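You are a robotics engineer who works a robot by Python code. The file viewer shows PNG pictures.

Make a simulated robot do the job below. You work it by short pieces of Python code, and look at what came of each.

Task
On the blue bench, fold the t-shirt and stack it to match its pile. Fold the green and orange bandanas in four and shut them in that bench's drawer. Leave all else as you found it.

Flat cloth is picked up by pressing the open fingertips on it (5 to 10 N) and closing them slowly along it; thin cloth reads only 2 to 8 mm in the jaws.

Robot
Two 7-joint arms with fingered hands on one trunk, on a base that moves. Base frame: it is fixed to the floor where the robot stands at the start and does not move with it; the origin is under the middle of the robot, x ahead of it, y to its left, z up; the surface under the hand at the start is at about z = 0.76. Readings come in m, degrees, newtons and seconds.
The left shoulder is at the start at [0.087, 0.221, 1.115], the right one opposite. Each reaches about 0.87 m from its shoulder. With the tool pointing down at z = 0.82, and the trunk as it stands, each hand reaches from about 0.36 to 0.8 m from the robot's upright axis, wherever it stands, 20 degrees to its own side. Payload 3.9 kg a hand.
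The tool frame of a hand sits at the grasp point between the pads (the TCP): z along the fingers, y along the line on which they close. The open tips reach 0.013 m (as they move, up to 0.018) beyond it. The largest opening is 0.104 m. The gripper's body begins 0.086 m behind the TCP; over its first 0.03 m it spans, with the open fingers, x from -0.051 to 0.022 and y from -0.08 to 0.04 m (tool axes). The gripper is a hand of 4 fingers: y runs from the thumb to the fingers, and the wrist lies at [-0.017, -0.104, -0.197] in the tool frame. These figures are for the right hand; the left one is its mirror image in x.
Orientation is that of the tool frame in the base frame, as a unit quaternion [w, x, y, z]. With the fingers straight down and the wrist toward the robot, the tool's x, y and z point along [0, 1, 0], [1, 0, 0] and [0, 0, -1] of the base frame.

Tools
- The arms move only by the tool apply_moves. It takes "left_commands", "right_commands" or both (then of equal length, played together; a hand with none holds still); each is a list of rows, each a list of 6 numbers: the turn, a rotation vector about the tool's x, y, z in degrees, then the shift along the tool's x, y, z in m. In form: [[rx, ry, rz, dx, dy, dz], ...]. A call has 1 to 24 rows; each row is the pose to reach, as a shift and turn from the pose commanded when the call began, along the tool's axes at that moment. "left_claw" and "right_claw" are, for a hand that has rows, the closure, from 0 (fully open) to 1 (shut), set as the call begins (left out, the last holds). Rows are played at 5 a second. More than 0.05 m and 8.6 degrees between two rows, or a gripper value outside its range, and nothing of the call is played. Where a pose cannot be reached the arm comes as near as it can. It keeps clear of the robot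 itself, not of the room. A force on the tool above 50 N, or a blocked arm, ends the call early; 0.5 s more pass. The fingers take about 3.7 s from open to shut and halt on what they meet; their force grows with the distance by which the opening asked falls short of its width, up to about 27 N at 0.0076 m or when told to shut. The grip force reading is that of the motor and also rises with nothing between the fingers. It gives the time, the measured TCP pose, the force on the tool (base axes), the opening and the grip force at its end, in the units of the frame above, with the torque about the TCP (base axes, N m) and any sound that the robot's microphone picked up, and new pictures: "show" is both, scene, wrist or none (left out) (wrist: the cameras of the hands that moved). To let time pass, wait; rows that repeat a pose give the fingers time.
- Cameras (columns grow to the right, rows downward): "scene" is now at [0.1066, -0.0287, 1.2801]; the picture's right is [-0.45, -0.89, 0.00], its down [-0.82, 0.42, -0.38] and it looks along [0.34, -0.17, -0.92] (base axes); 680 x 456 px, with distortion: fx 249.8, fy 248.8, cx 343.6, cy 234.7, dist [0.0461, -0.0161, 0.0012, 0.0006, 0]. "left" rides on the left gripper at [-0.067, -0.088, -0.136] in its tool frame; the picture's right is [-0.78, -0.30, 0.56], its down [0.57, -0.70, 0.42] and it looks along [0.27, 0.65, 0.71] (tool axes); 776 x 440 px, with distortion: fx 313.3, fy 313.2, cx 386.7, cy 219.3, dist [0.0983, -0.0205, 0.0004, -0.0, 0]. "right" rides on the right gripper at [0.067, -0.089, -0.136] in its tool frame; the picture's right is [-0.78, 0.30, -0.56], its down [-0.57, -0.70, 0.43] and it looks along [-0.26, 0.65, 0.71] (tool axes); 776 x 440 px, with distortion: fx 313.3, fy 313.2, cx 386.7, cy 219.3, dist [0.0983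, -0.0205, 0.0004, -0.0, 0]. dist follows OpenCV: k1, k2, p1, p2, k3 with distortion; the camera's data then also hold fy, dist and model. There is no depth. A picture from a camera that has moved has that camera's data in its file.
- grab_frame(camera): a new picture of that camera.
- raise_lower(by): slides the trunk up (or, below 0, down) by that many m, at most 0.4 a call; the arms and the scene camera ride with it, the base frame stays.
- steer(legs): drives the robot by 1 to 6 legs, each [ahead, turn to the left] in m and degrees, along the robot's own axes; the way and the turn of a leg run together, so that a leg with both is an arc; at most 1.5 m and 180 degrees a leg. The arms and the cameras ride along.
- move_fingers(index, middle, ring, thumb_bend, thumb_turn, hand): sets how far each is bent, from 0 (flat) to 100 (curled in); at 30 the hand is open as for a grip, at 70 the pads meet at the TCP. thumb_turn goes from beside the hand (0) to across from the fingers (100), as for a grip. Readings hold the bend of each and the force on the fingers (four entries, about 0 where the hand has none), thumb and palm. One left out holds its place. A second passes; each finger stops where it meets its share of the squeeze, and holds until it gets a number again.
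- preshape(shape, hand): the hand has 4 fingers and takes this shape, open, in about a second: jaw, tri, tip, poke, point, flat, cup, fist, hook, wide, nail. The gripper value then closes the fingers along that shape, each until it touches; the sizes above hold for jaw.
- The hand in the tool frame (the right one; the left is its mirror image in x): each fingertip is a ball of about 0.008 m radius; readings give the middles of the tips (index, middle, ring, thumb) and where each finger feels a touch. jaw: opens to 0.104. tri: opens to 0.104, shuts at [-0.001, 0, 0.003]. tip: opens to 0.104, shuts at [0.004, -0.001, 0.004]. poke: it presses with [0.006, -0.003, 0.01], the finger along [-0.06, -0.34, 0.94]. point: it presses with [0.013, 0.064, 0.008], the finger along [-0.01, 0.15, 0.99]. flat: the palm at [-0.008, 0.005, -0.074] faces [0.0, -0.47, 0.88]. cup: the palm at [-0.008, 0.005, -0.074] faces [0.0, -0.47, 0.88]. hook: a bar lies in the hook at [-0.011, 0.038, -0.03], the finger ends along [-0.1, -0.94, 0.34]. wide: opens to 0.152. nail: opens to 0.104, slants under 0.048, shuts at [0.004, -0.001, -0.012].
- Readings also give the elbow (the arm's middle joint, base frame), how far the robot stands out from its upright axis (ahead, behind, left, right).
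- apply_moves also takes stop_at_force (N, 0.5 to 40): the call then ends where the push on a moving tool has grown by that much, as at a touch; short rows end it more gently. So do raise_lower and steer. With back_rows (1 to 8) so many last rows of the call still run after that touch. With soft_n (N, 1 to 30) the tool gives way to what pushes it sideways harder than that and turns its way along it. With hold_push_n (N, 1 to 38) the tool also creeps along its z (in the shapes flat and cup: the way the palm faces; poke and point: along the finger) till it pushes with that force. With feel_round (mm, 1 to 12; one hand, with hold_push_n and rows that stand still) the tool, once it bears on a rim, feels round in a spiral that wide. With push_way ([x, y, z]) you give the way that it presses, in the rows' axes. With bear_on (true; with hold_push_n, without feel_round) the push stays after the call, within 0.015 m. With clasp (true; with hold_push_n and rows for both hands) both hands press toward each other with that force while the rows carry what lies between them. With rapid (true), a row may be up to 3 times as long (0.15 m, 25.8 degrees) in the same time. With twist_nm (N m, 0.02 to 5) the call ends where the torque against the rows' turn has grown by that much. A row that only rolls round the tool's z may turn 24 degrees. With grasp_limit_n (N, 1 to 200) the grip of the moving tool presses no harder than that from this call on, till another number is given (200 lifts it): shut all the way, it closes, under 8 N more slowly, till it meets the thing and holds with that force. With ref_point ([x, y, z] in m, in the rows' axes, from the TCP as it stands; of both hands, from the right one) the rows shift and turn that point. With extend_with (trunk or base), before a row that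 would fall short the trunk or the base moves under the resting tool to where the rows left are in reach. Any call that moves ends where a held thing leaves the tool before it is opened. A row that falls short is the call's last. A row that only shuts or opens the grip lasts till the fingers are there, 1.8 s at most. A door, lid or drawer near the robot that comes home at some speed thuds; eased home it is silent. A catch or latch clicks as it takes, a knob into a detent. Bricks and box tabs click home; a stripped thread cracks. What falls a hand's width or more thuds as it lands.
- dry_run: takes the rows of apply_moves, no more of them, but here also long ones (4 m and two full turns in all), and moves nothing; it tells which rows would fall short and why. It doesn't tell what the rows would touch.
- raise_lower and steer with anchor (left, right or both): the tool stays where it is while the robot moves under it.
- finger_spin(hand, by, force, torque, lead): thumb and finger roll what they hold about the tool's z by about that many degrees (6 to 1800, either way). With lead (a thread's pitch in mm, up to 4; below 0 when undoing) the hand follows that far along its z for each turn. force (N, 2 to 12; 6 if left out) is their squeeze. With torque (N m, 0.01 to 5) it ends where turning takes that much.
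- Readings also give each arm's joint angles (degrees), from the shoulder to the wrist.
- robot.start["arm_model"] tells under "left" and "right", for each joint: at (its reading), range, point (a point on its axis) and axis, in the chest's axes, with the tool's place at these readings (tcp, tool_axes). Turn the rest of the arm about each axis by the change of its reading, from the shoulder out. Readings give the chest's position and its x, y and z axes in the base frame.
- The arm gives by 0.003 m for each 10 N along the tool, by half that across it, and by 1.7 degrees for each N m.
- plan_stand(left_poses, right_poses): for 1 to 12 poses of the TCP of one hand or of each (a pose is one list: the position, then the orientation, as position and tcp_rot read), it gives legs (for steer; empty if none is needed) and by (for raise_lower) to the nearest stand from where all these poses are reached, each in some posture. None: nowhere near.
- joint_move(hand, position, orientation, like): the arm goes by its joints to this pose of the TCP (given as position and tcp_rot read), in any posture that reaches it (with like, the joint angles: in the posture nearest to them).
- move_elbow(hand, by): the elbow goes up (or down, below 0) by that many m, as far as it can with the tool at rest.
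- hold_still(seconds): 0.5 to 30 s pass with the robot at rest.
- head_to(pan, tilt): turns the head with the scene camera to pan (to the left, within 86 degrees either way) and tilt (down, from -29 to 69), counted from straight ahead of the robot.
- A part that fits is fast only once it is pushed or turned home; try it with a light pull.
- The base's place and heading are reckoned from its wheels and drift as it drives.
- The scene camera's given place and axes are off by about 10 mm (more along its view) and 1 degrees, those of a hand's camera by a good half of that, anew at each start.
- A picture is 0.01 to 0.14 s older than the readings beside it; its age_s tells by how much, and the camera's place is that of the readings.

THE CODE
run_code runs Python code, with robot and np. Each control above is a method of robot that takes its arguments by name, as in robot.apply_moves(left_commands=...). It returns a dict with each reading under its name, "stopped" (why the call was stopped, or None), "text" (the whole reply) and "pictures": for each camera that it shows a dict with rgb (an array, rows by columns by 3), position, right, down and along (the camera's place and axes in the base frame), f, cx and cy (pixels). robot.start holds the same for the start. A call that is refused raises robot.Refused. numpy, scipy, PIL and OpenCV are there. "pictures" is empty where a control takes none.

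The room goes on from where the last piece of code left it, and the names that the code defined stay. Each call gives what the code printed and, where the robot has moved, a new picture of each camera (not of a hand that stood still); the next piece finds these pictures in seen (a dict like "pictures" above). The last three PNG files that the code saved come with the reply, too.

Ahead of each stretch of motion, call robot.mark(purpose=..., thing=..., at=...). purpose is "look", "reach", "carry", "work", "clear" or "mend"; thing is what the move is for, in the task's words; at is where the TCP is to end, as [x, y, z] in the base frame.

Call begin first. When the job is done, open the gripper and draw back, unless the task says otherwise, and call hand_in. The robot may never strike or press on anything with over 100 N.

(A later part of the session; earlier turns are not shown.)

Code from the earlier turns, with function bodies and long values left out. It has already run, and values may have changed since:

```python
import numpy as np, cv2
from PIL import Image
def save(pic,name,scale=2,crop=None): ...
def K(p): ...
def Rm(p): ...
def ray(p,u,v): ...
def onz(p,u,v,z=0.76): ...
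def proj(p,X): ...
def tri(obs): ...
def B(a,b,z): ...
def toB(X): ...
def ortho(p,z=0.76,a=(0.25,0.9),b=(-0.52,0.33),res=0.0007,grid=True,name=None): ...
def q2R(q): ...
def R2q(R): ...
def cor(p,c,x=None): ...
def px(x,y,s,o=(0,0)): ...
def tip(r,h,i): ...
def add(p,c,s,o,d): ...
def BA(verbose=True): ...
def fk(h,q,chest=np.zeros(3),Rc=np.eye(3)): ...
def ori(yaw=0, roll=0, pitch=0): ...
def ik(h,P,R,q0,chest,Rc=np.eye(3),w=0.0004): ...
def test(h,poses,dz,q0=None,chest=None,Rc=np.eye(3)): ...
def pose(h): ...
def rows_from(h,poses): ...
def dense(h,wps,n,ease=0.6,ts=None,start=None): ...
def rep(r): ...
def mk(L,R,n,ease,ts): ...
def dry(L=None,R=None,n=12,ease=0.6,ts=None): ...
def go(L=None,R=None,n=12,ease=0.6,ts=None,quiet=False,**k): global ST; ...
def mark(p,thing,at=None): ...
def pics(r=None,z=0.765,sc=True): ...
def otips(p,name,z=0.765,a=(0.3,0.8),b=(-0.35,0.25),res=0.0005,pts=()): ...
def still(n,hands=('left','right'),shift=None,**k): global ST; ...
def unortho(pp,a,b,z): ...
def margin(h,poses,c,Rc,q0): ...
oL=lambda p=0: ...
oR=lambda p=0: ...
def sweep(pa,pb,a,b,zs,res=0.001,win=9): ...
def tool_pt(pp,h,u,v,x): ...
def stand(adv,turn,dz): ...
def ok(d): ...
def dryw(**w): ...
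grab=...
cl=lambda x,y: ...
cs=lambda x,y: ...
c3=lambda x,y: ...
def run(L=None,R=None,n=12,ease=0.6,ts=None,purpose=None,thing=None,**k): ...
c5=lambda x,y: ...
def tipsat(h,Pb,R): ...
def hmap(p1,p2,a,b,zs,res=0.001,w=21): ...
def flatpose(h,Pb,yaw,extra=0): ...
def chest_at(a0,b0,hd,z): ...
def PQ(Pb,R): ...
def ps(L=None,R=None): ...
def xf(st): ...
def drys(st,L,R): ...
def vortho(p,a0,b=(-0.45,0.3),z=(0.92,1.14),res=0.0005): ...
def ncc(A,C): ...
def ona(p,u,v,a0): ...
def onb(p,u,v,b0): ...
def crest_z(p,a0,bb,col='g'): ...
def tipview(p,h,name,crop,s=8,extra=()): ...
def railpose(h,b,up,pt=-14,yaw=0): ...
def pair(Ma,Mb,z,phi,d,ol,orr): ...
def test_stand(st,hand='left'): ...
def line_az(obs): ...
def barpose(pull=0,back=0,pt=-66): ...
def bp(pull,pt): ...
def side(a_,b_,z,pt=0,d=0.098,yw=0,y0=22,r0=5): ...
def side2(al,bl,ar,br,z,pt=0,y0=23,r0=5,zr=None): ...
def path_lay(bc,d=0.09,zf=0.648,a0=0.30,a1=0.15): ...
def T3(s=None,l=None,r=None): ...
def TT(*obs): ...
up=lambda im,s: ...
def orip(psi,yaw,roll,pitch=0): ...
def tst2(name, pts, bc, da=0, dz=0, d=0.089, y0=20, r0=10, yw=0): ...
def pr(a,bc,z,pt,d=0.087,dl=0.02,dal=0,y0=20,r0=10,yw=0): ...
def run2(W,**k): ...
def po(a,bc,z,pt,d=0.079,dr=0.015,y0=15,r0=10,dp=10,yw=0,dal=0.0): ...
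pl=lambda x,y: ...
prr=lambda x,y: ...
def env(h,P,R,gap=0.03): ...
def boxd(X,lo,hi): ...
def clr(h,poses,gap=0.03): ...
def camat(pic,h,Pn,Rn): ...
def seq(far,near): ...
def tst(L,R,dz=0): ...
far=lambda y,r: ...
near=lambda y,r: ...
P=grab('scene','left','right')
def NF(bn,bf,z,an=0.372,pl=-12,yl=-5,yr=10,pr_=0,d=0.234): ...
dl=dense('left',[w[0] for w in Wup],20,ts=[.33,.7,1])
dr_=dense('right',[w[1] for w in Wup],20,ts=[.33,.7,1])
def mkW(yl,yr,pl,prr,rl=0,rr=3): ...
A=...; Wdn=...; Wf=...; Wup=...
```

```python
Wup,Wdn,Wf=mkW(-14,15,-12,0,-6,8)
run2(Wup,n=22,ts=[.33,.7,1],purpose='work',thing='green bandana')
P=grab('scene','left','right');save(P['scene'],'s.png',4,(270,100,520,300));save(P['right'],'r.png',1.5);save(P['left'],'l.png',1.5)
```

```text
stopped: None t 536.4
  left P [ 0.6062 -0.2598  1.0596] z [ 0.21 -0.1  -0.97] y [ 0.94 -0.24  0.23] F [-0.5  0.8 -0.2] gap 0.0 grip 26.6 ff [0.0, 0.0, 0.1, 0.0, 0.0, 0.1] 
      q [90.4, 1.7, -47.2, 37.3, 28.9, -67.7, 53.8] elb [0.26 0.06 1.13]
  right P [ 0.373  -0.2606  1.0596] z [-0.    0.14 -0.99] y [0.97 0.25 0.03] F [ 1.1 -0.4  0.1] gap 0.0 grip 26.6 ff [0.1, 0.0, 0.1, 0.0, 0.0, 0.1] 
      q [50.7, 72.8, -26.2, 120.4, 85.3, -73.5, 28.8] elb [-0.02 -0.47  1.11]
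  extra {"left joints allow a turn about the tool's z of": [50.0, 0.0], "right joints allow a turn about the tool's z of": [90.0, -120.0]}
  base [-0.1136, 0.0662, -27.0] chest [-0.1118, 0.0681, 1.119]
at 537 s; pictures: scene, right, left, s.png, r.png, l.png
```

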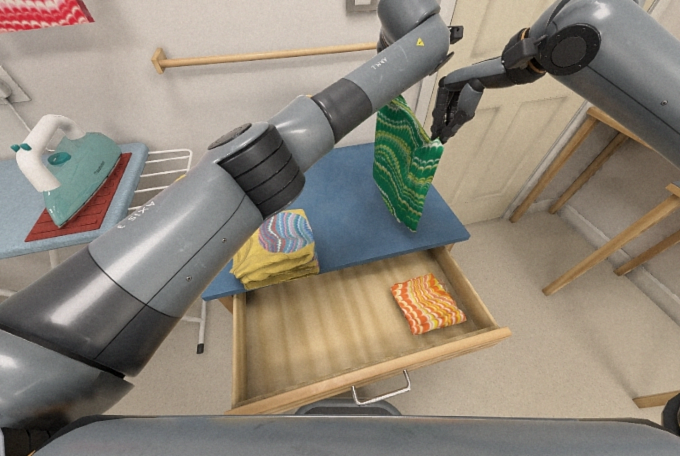

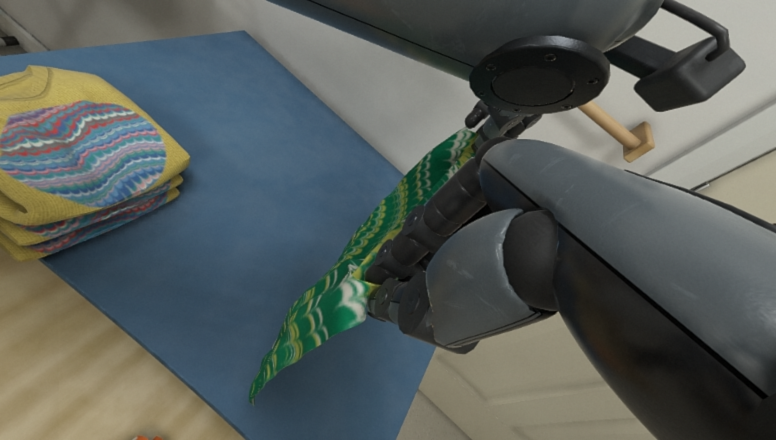

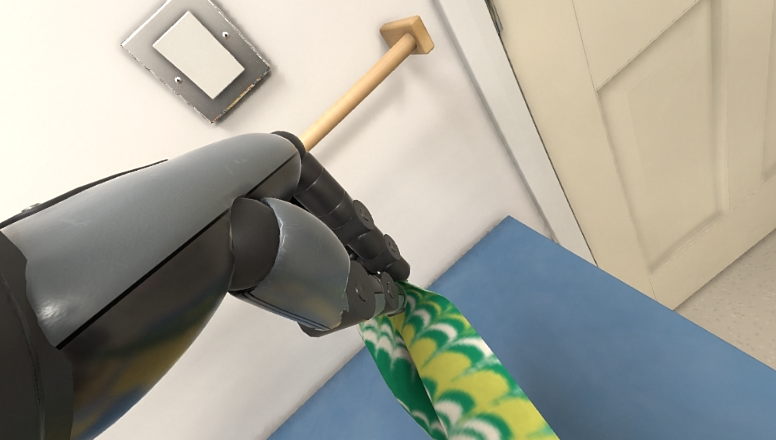

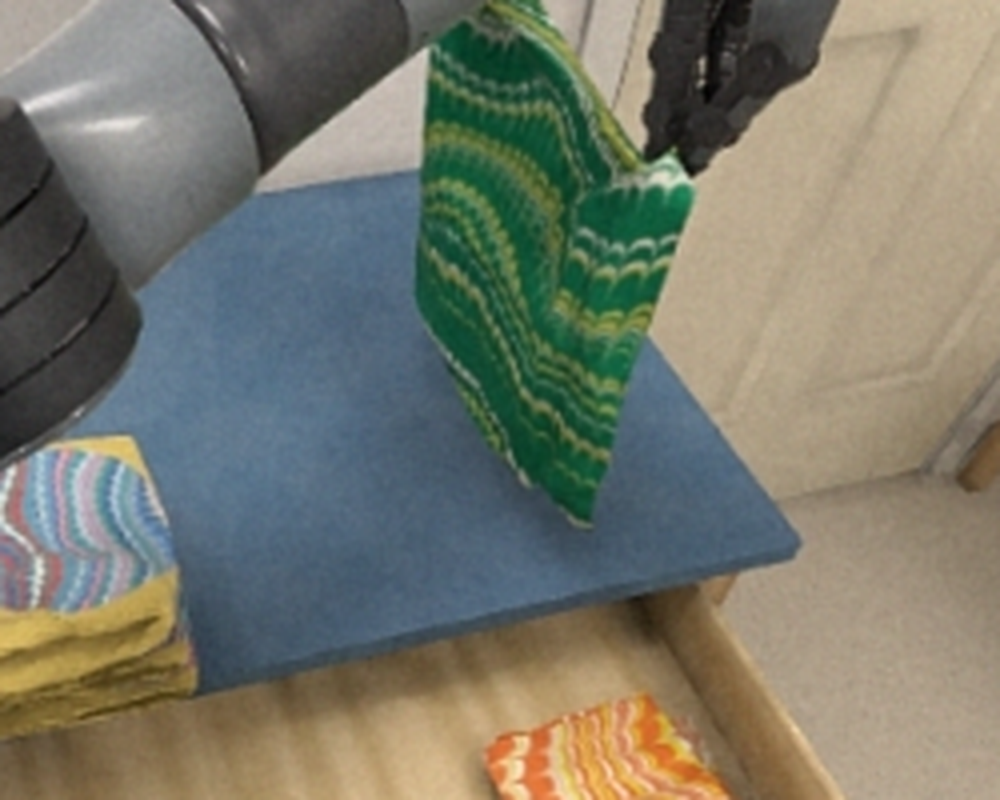

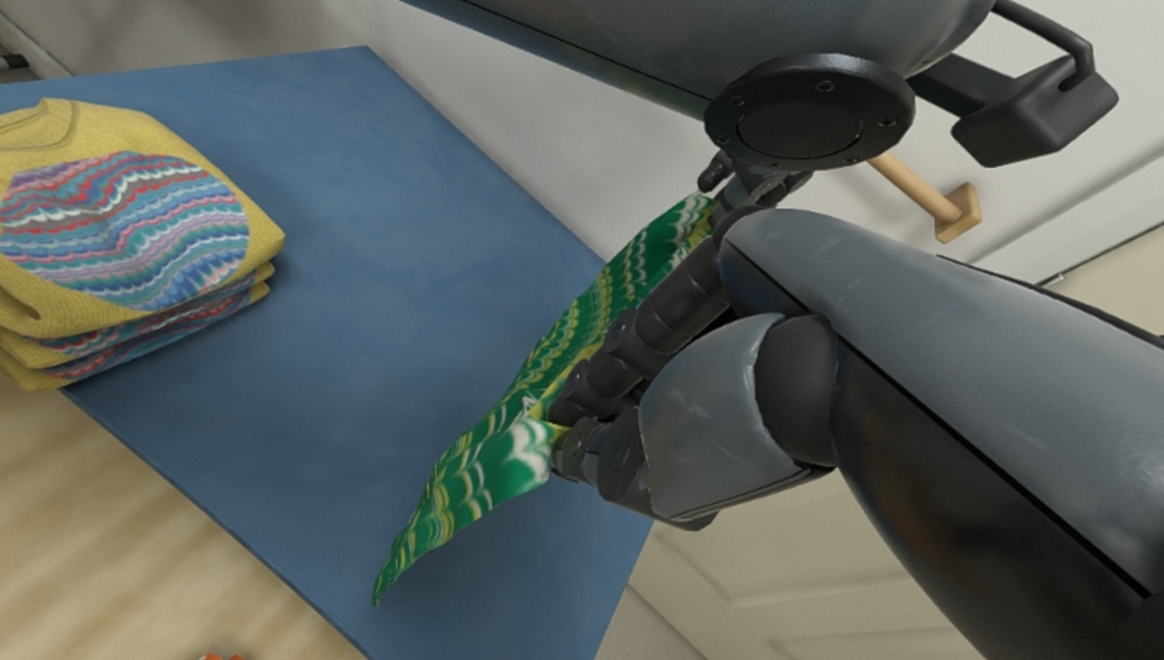

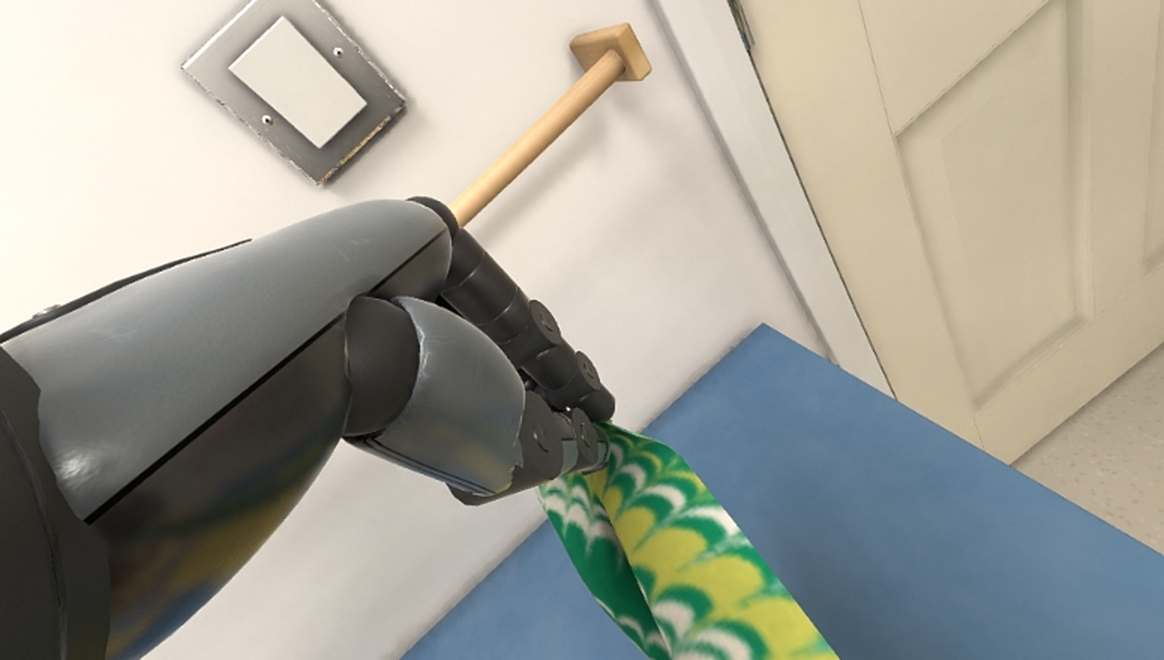

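```python
print(TT((P['scene'],417,231.8),(P['right'],376/1.5,603/1.5)))
print('far bottom on b=-0.26',toB(onb(P['scene'],270+418/4,100+310/4,-0.26)) if True else 0)
```

```text
(array([ 0.331, -0.254,  0.829]), array([0.0009, 0.0009]))
far bottom on b=-0.26 [ 0.6832 -0.1229  0.7541]
at 537 s; pictures: none, as the robot has not moved
```

```python
for p in [(418,310),(470,400),(530,487),(588,527)]:
    print(p,[np.round(onb(P['scene'],270+p[0]/4,100+p[1]/4,b),3) for b in (-0.245,-0.26,-0.275)])
save(P['scene'],'s.png',8,(350,120,460,245));save(P['right'],'r.png',4,(230,180,420,420))
```

```text
(418, 310) [array([ 0.609, -0.245,  0.784]), array([ 0.644, -0.26 ,  0.754]), array([ 0.678, -0.275,  0.724])]
(470, 400) [array([ 0.493, -0.245,  0.79 ]), array([ 0.521, -0.26 ,  0.76 ]), array([ 0.549, -0.275,  0.73 ])]
(530, 487) [array([ 0.388, -0.245,  0.806]), array([ 0.41 , -0.26 ,  0.777]), array([ 0.432, -0.275,  0.749])]
(588, 527) [array([ 0.319, -0.245,  0.846]), array([ 0.337, -0.26 ,  0.819]), array([ 0.355, -0.275,  0.793])]
at 537 s; pictures: s.png, r.png
```

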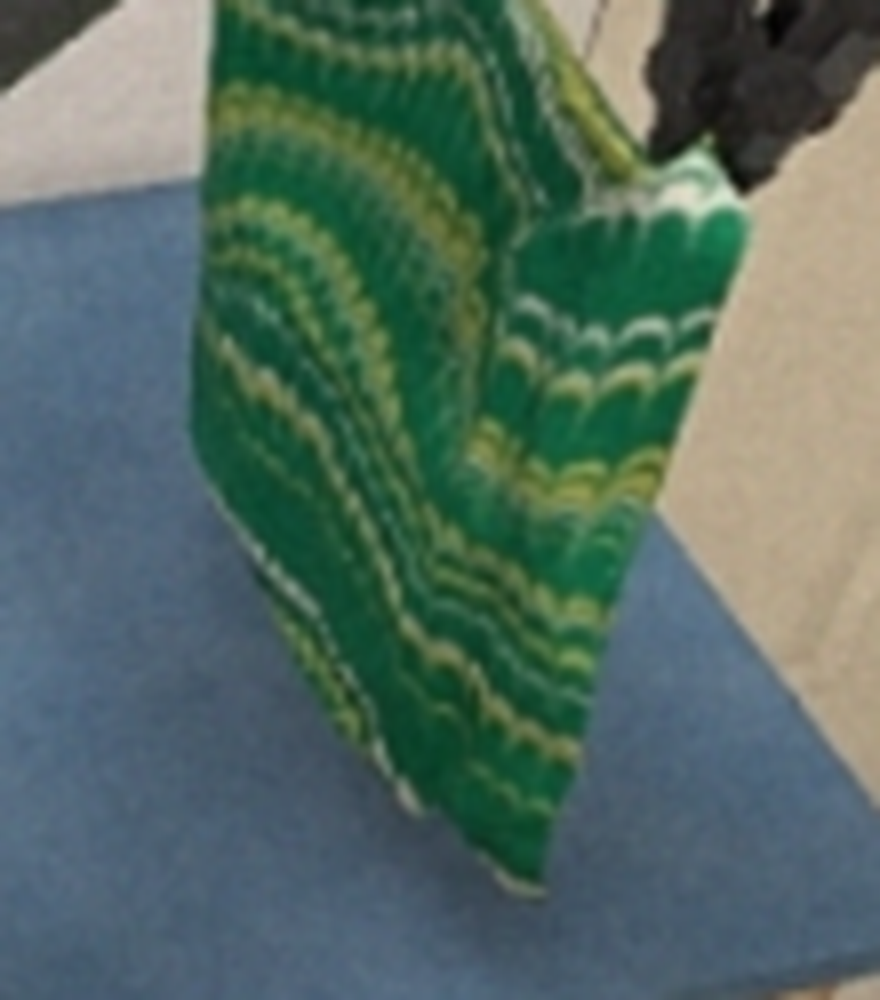

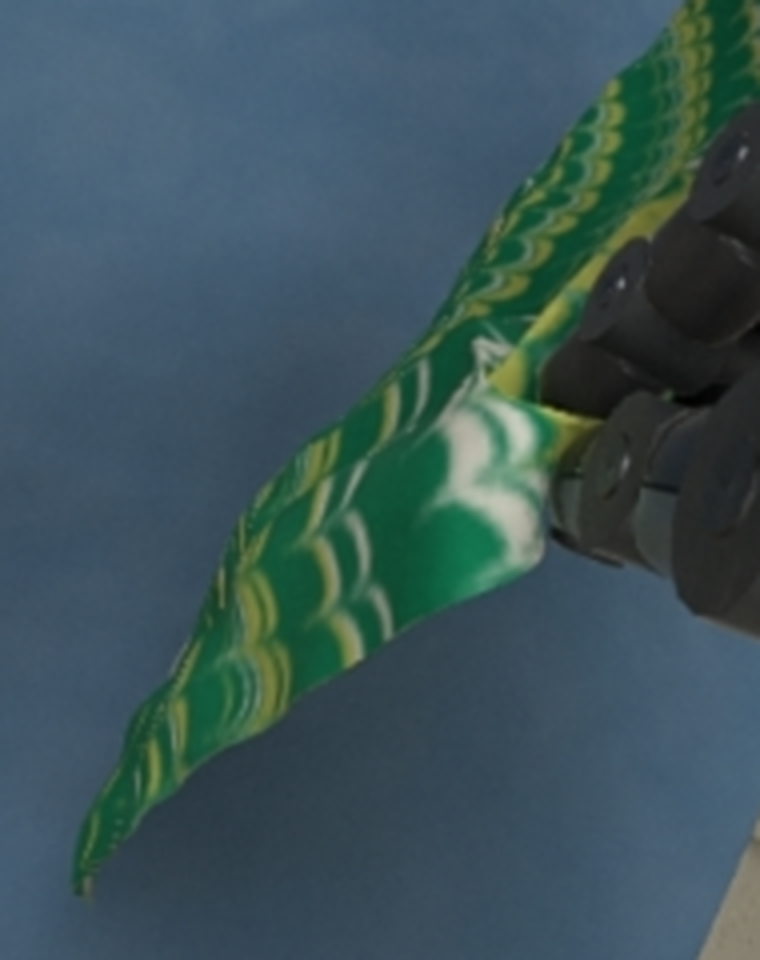

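```python
def NF2(bn,bf,zn,zf,an=0.379,d=0.234,pl=-12,yl=-14,yr=15,rl=-6,rr=8):
    af=an+np.sqrt(d*d-(bf-bn)**2-(zf-zn)**2)
    return (B(af,bf,zf),ori(yl,rl,pl)),(B(an,bn,zn),ori(yr,rr,0))
Wdn=[NF2(-0.243,-0.243,1.018,1.034,an=0.376),NF2(-0.185,-0.185,0.975,0.99),NF2(-0.115,-0.115,0.92,0.932),NF2(-0.07,-0.07,0.88,0.892)]
run2(Wdn,n=22,ts=[.2,.47,.78,1],ease=0.5,purpose='work',thing='green bandana')
P=grab('scene','left','right');save(P['scene'],'s.png',4,(270,100,520,300))
a=ortho(P['right'],0.764,(0.3,0.68),(-0.3,0.02),0.0005);b=ortho(P['left'],0.764,(0.3,0.68),(-0.3,0.02),0.0005);c=ortho(P['scene'],0.764,(0.3,0.68),(-0.3,0.02),0.0005)
Image.fromarray(np.hstack([a,b,c])).save('o.png')
```

```text
stopped: None t 542.1
  left P [ 0.6131 -0.0706  0.8907] z [ 0.21 -0.1  -0.97] y [ 0.94 -0.24  0.23] F [-0.5  0.8  0. ] gap 0.0 grip 27.1 ff [0.1, 0.0, 0.0, 0.0, 0.0, 0.0] 
      q [51.0, 30.0, -45.8, 83.7, 18.2, -65.6, 56.6] elb [0.27 0.26 0.98]
  right P [ 0.3792 -0.0698  0.8796] z [ 0.    0.14 -0.99] y [0.97 0.26 0.04] F [ 1.1 -0.2  0.1] gap 0.0 grip 26.6 ff [0.0, 0.1, 0.0, 0.0, 0.0, 0.1] 
      q [47.2, 45.9, -56.7, 123.6, 40.2, -68.0, 53.7] elb [ 0.06 -0.4   1.  ]
  extra {"left joints allow a turn about the tool's z of": [100.0, -20.0], "right joints allow a turn about the tool's z of": [60.0, -120.0]}
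  base [-0.1136, 0.0662, -27.0] chest [-0.1118, 0.0681, 1.1192]
at 542 s; pictures: scene, right, left, s.png, o.png
```

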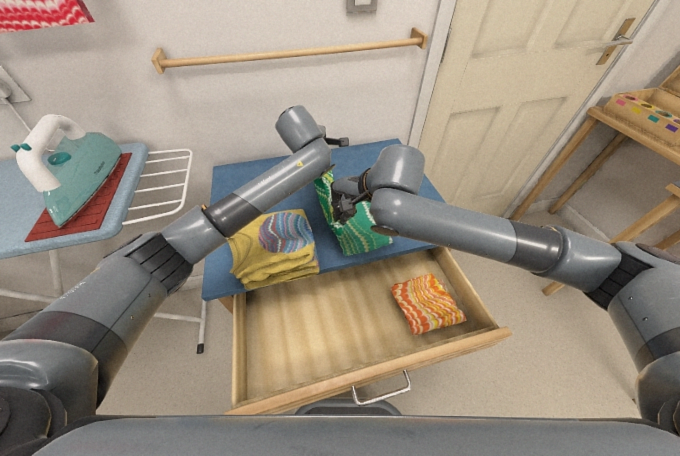

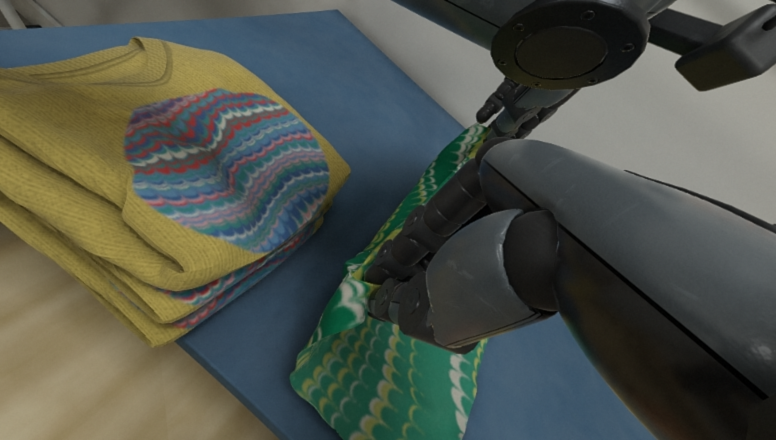

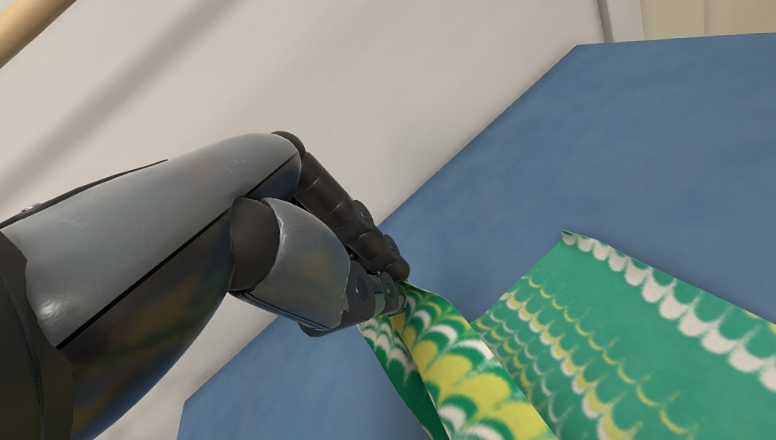

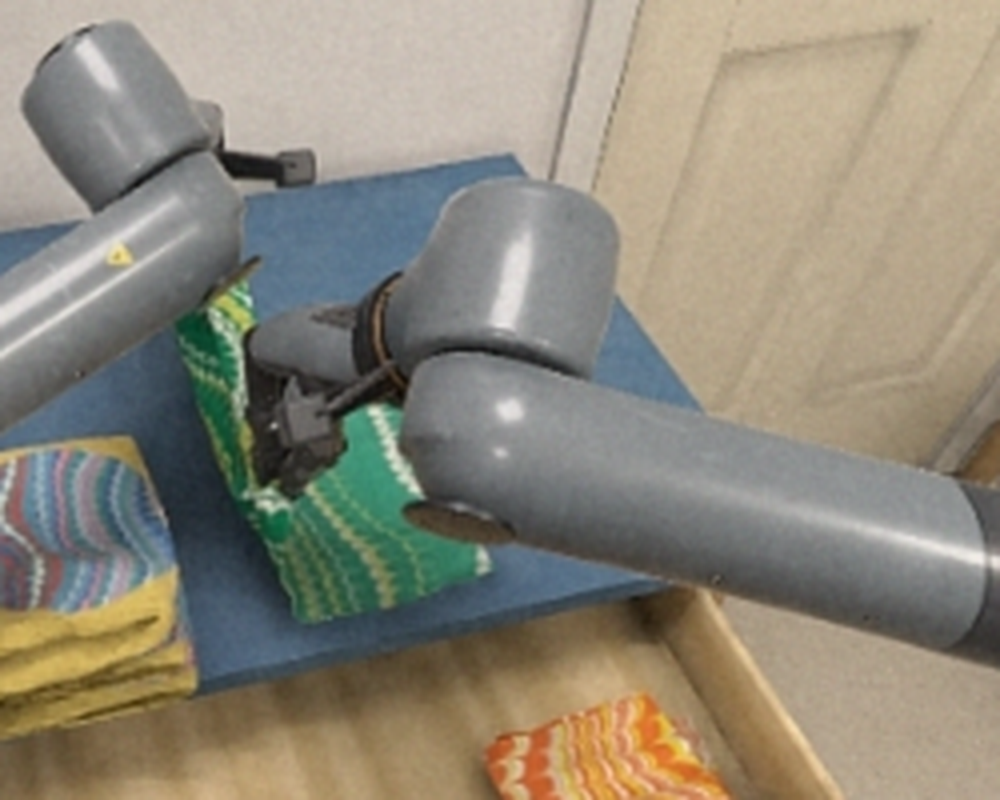

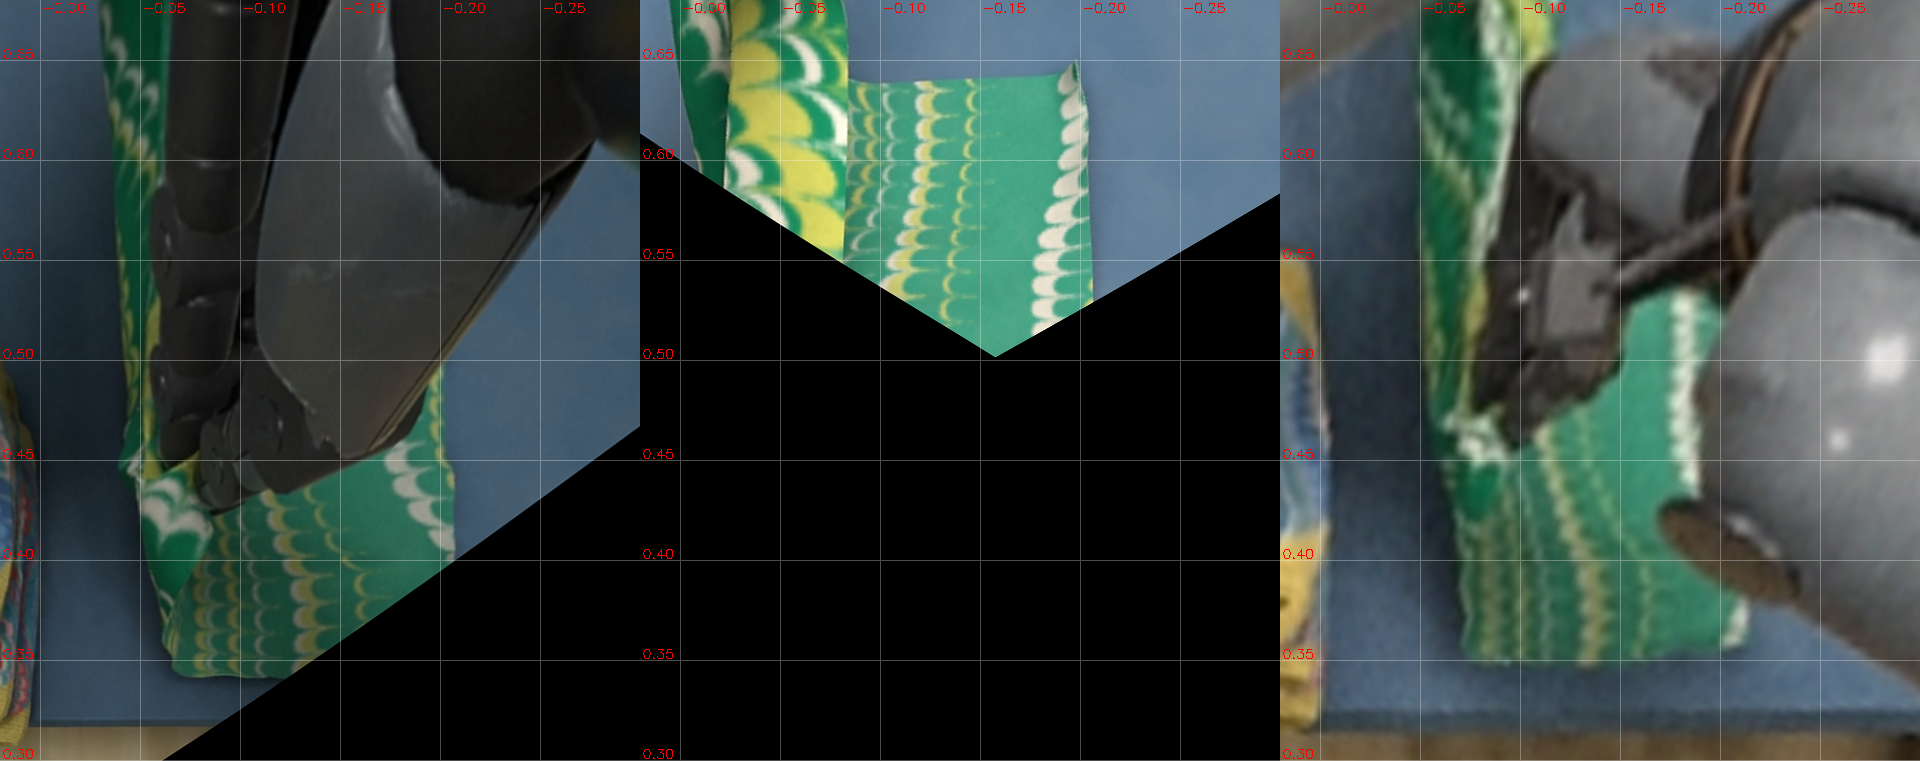

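```python
Wf=[NF2(-0.108,-0.108,0.868,0.876),NF2(-0.158,-0.157,0.828,0.833,an=0.38),NF2(-0.187,-0.185,0.787,0.787,an=0.38,rl=-3,rr=4)]
run2(Wf,n=14,ts=[.3,.65,1],purpose='work',thing='green bandana')
P=grab('scene','left','right');save(P['right'],'r.png',1.6);save(P['left'],'l.png',1.6)
a=ortho(P['right'],0.766,(0.3,0.68),(-0.3,0.02),0.0005);b=ortho(P['left'],0.766,(0.3,0.68),(-0.3,0.02),0.0005);c=ortho(P['scene'],0.766,(0.3,0.68),(-0.3,0.02),0.0005)
Image.fromarray(np.hstack([a,b,c])).save('o.png')
```

```text
stopped: None t 545.4
  left P [ 0.6125 -0.1857  0.7876] z [ 0.2  -0.06 -0.98] y [ 0.95 -0.25  0.21] F [-0.4  0.7  0.2] gap 0.0 grip 26.7 ff [0.0, 0.0, 0.0, 0.1, 0.0, 0.0] 
      q [60.5, 6.5, -57.3, 45.6, 11.1, -51.1, 65.5] elb [0.25 0.13 0.99]
  right P [ 0.3794 -0.1878  0.7877] z [-0.    0.07 -1.  ] y [0.97 0.26 0.01] F [ 0.8 -0.1  0.2] gap 0.0 grip 27.2 ff [0.1, 0.0, 0.0, 0.0, 0.1, 0.1] 
      q [36.4, 57.2, -56.6, 117.7, 40.0, -53.0, 41.2] elb [-0.01 -0.44  1.  ]
  extra {"left joints allow a turn about the tool's z of": [50.0, -10.0], "right joints allow a turn about the tool's z of": [50.0, -120.0]}
  base [-0.1136, 0.0662, -27.0] chest [-0.1118, 0.0679, 1.1188]
at 545 s; pictures: scene, right, left, r.png, l.png, o.png
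```

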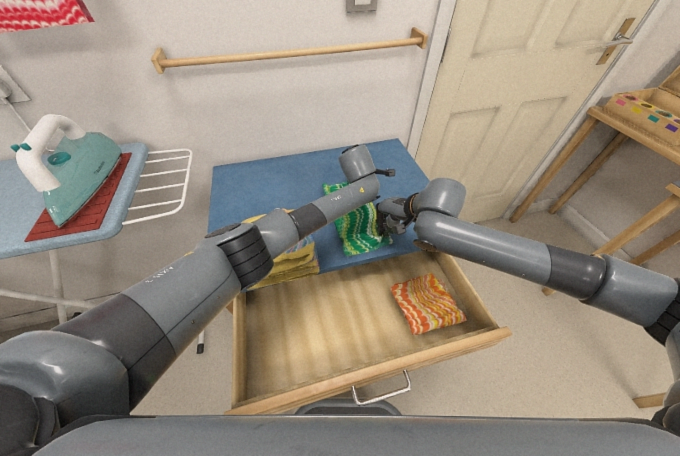

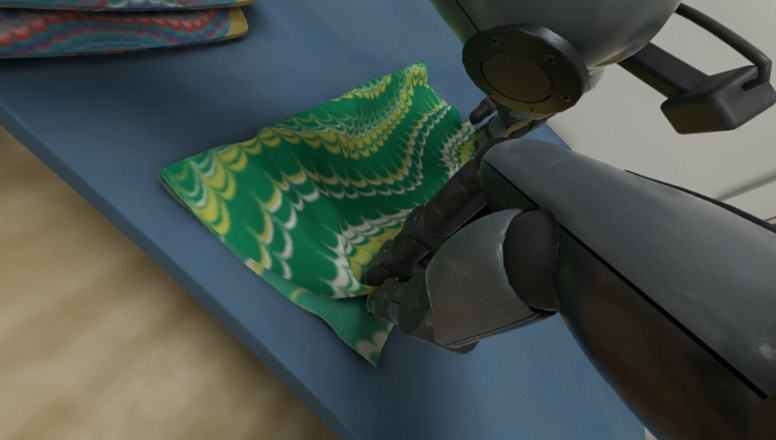

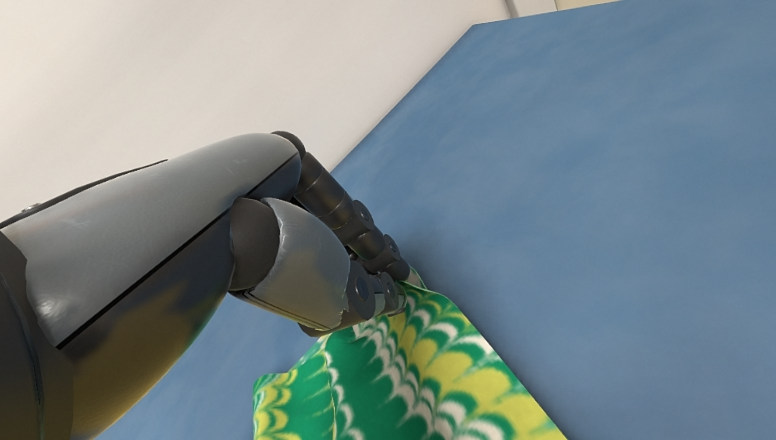

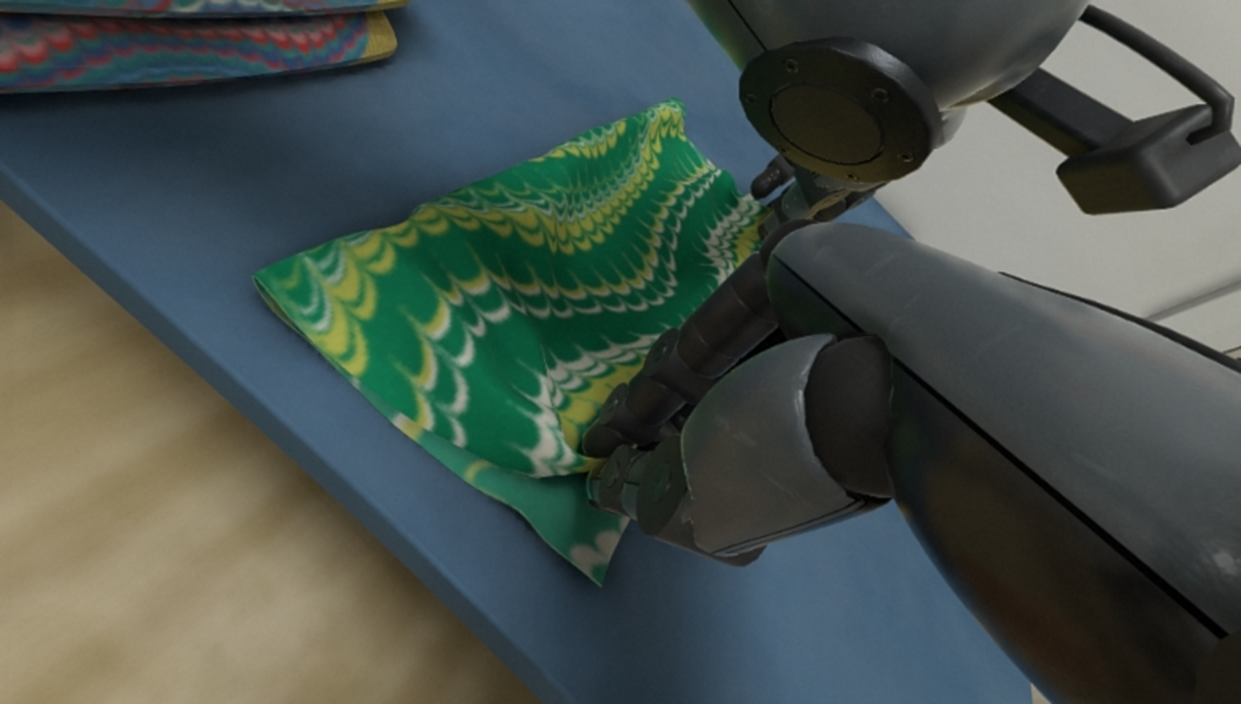

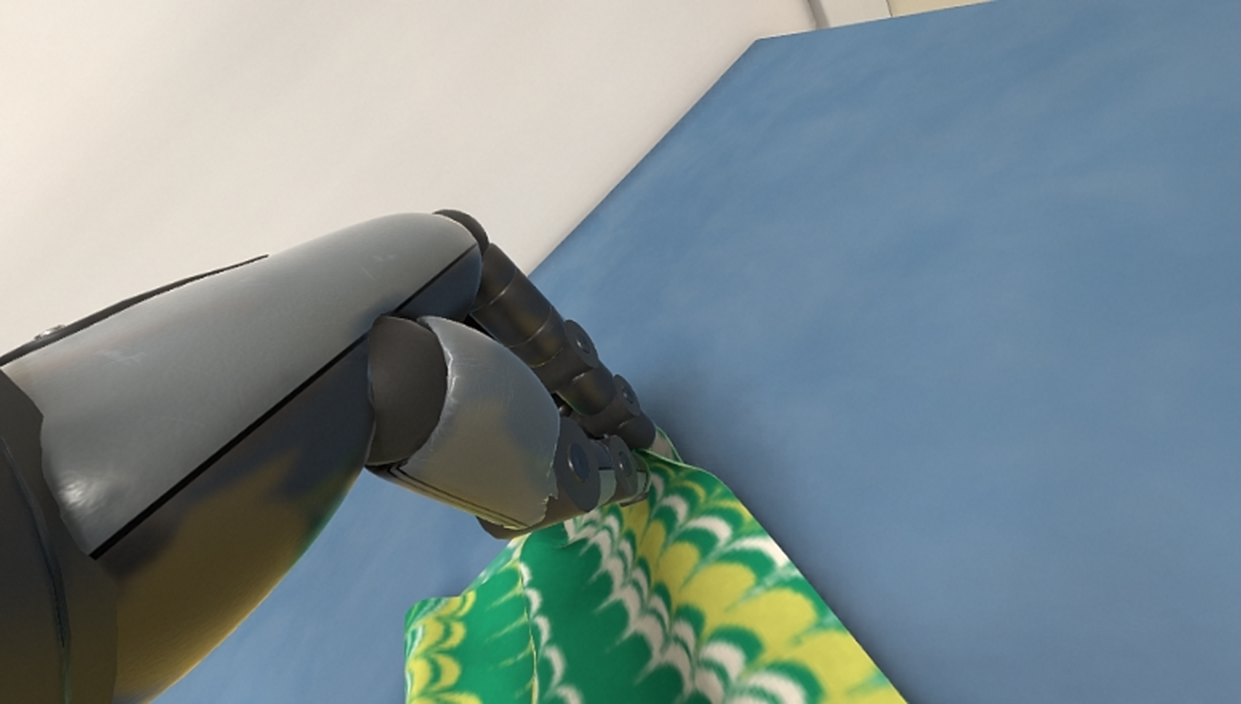

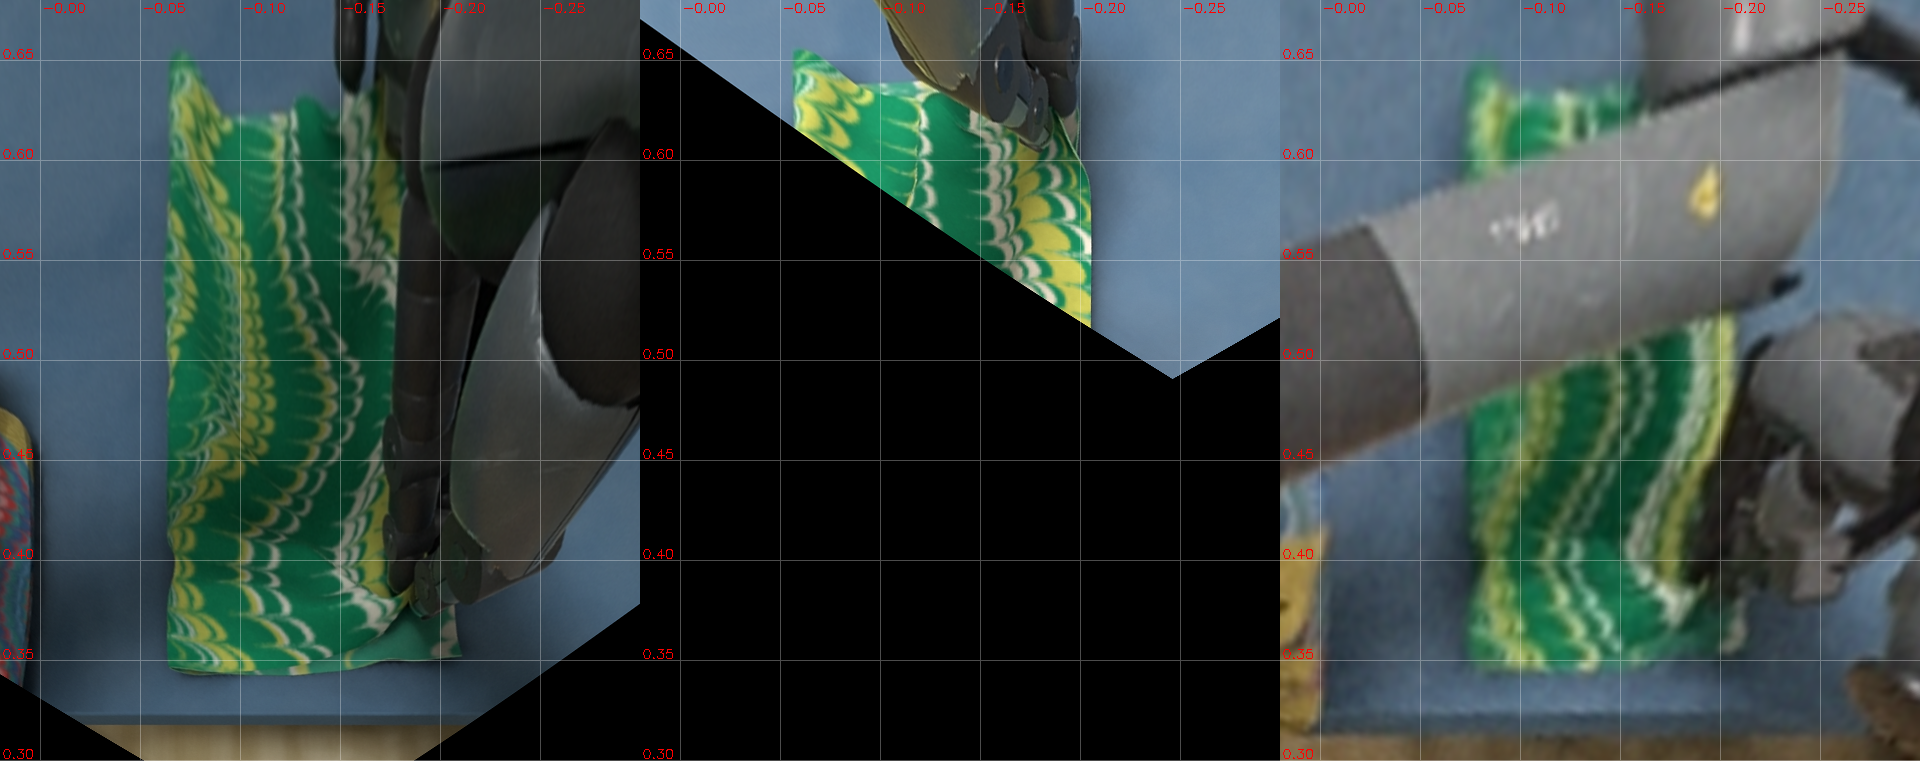

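```python
mark('clear','green bandana',B(0.6125,-0.186,0.79))
still(5,shift={'left':B(0.002,0,-0.002),'right':B(-0.003,0,-0.003)},_m=2,left_claw=0.78,right_claw=0.72)
L=[(B(0.612,-0.18,0.825),ori(-14,-3,-12)),(B(0.52,-0.105,0.88),ori(-14,-4,-8)),(B(0.385,-0.085,0.83),ori(-13,-4,-2)),(B(0.359,-0.086,0.795),ori(-12,-3,0))]
R=[(B(0.376,-0.189,0.795),ori(15,4,0)),(B(0.375,-0.19,0.80),ori(15,4,0)),(B(0.374,-0.19,0.80),ori(14,3,0)),(B(0.373,-0.19,0.797),ori(14,3,0))]
print(clr('left',dense('left',L,20),0.035))
run(L,R,n=20,ts=[.15,.48,.85,1],purpose='reach',thing='green bandana',left_claw=0.66,right_claw=0.6)
P=grab('scene','left','right');save(P['right'],'r.png',1.6);save(P['left'],'l.png',1.6)
otips(P['right'],'a.png',0.766,(0.3,0.68),(-0.26,-0.02),0.0004);otips(P['left'],'b.png',0.766,(0.3,0.68),(-0.26,-0.02),0.0004)
Image.fromarray(np.hstack([np.array(Image.open(f)) for f in ('a.png','b.png')])).save('o.png')
save(P['right'],'r.png',1.6);save(P['left'],'l.png',1.6)
```

```text
stopped: None t 546.7
  left P [ 0.6143 -0.1856  0.7854] z [ 0.2  -0.06 -0.98] y [ 0.95 -0.25  0.21] F [-0.   0.6  0.1] gap 0.0244 grip 0.1 ff [0.0, 0.0, 0.0, 0.1, 0.1, 0.0] 
      q [60.8, 6.1, -57.4, 44.3, 11.2, -50.4, 65.5] elb [0.25 0.13 0.99]
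  right P [ 0.3766 -0.1879  0.7848] z [-0.    0.07 -1.  ] y [0.97 0.26 0.01] F [ 0.2 -0.1  0. ] gap 0.0291 grip 0.0 ff [0.0, 0.0, 0.1, 0.0, 0.0, 0.1] 
      q [35.8, 57.3, -56.7, 118.0, 39.4, -52.8, 41.4] elb [-0.01 -0.44  1.  ]
  extra {'left_mean force': [0.1, 0.46, 0.02], 'right_mean force': [0.14, -0.16, 0.07], "left joints allow a turn about the tool's z of": [50.0, -20.0], "right joints allow a turn about the tool's z of": [50.0, -120.0]}
  base [-0.1136, 0.0662, -27.0] chest [-0.1118, 0.068, 1.1188]
{'edge': np.float64(0.015), 'front': np.float64(0.224), 'rwall': np.float64(0.192), 'pile': np.float64(0.024)}
stopped: None t 551.1
  left P [ 0.3594 -0.0865  0.7952] z [ 0.   -0.06 -1.  ] y [ 0.98 -0.21  0.02] F [ 0.1  0.  -0.1] gap 0.0356 grip 0.0 ff [0.0, 0.0, 0.0, 0.0, 0.0, 0.0] 
      q [29.1, 26.9, -57.7, 116.3, 3.9, -90.8, 73.4] elb [0.19 0.29 0.9 ]
  right P [ 0.3723 -0.1896  0.7968] z [ 0.    0.05 -1.  ] y [0.97 0.24 0.01] F [-0.2 -0.   0.2] gap 0.0409 grip 0.1 ff [0.1, 0.1, 0.1, 0.0, 0.1, 0.0] 
      q [35.8, 58.3, -55.9, 120.3, 38.6, -55.1, 43.0] elb [-0.01 -0.44  1.  ]
  extra {"left joints allow a turn about the tool's z of": [230.0, -30.0], "right joints allow a turn about the tool's z of": [20.0, -210.0]}
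  base [-0.1136, 0.0662, -27.0] chest [-0.112, 0.0681, 1.1188]
at 551 s; pictures: scene, right, left, o.png, r.png, l.png
```

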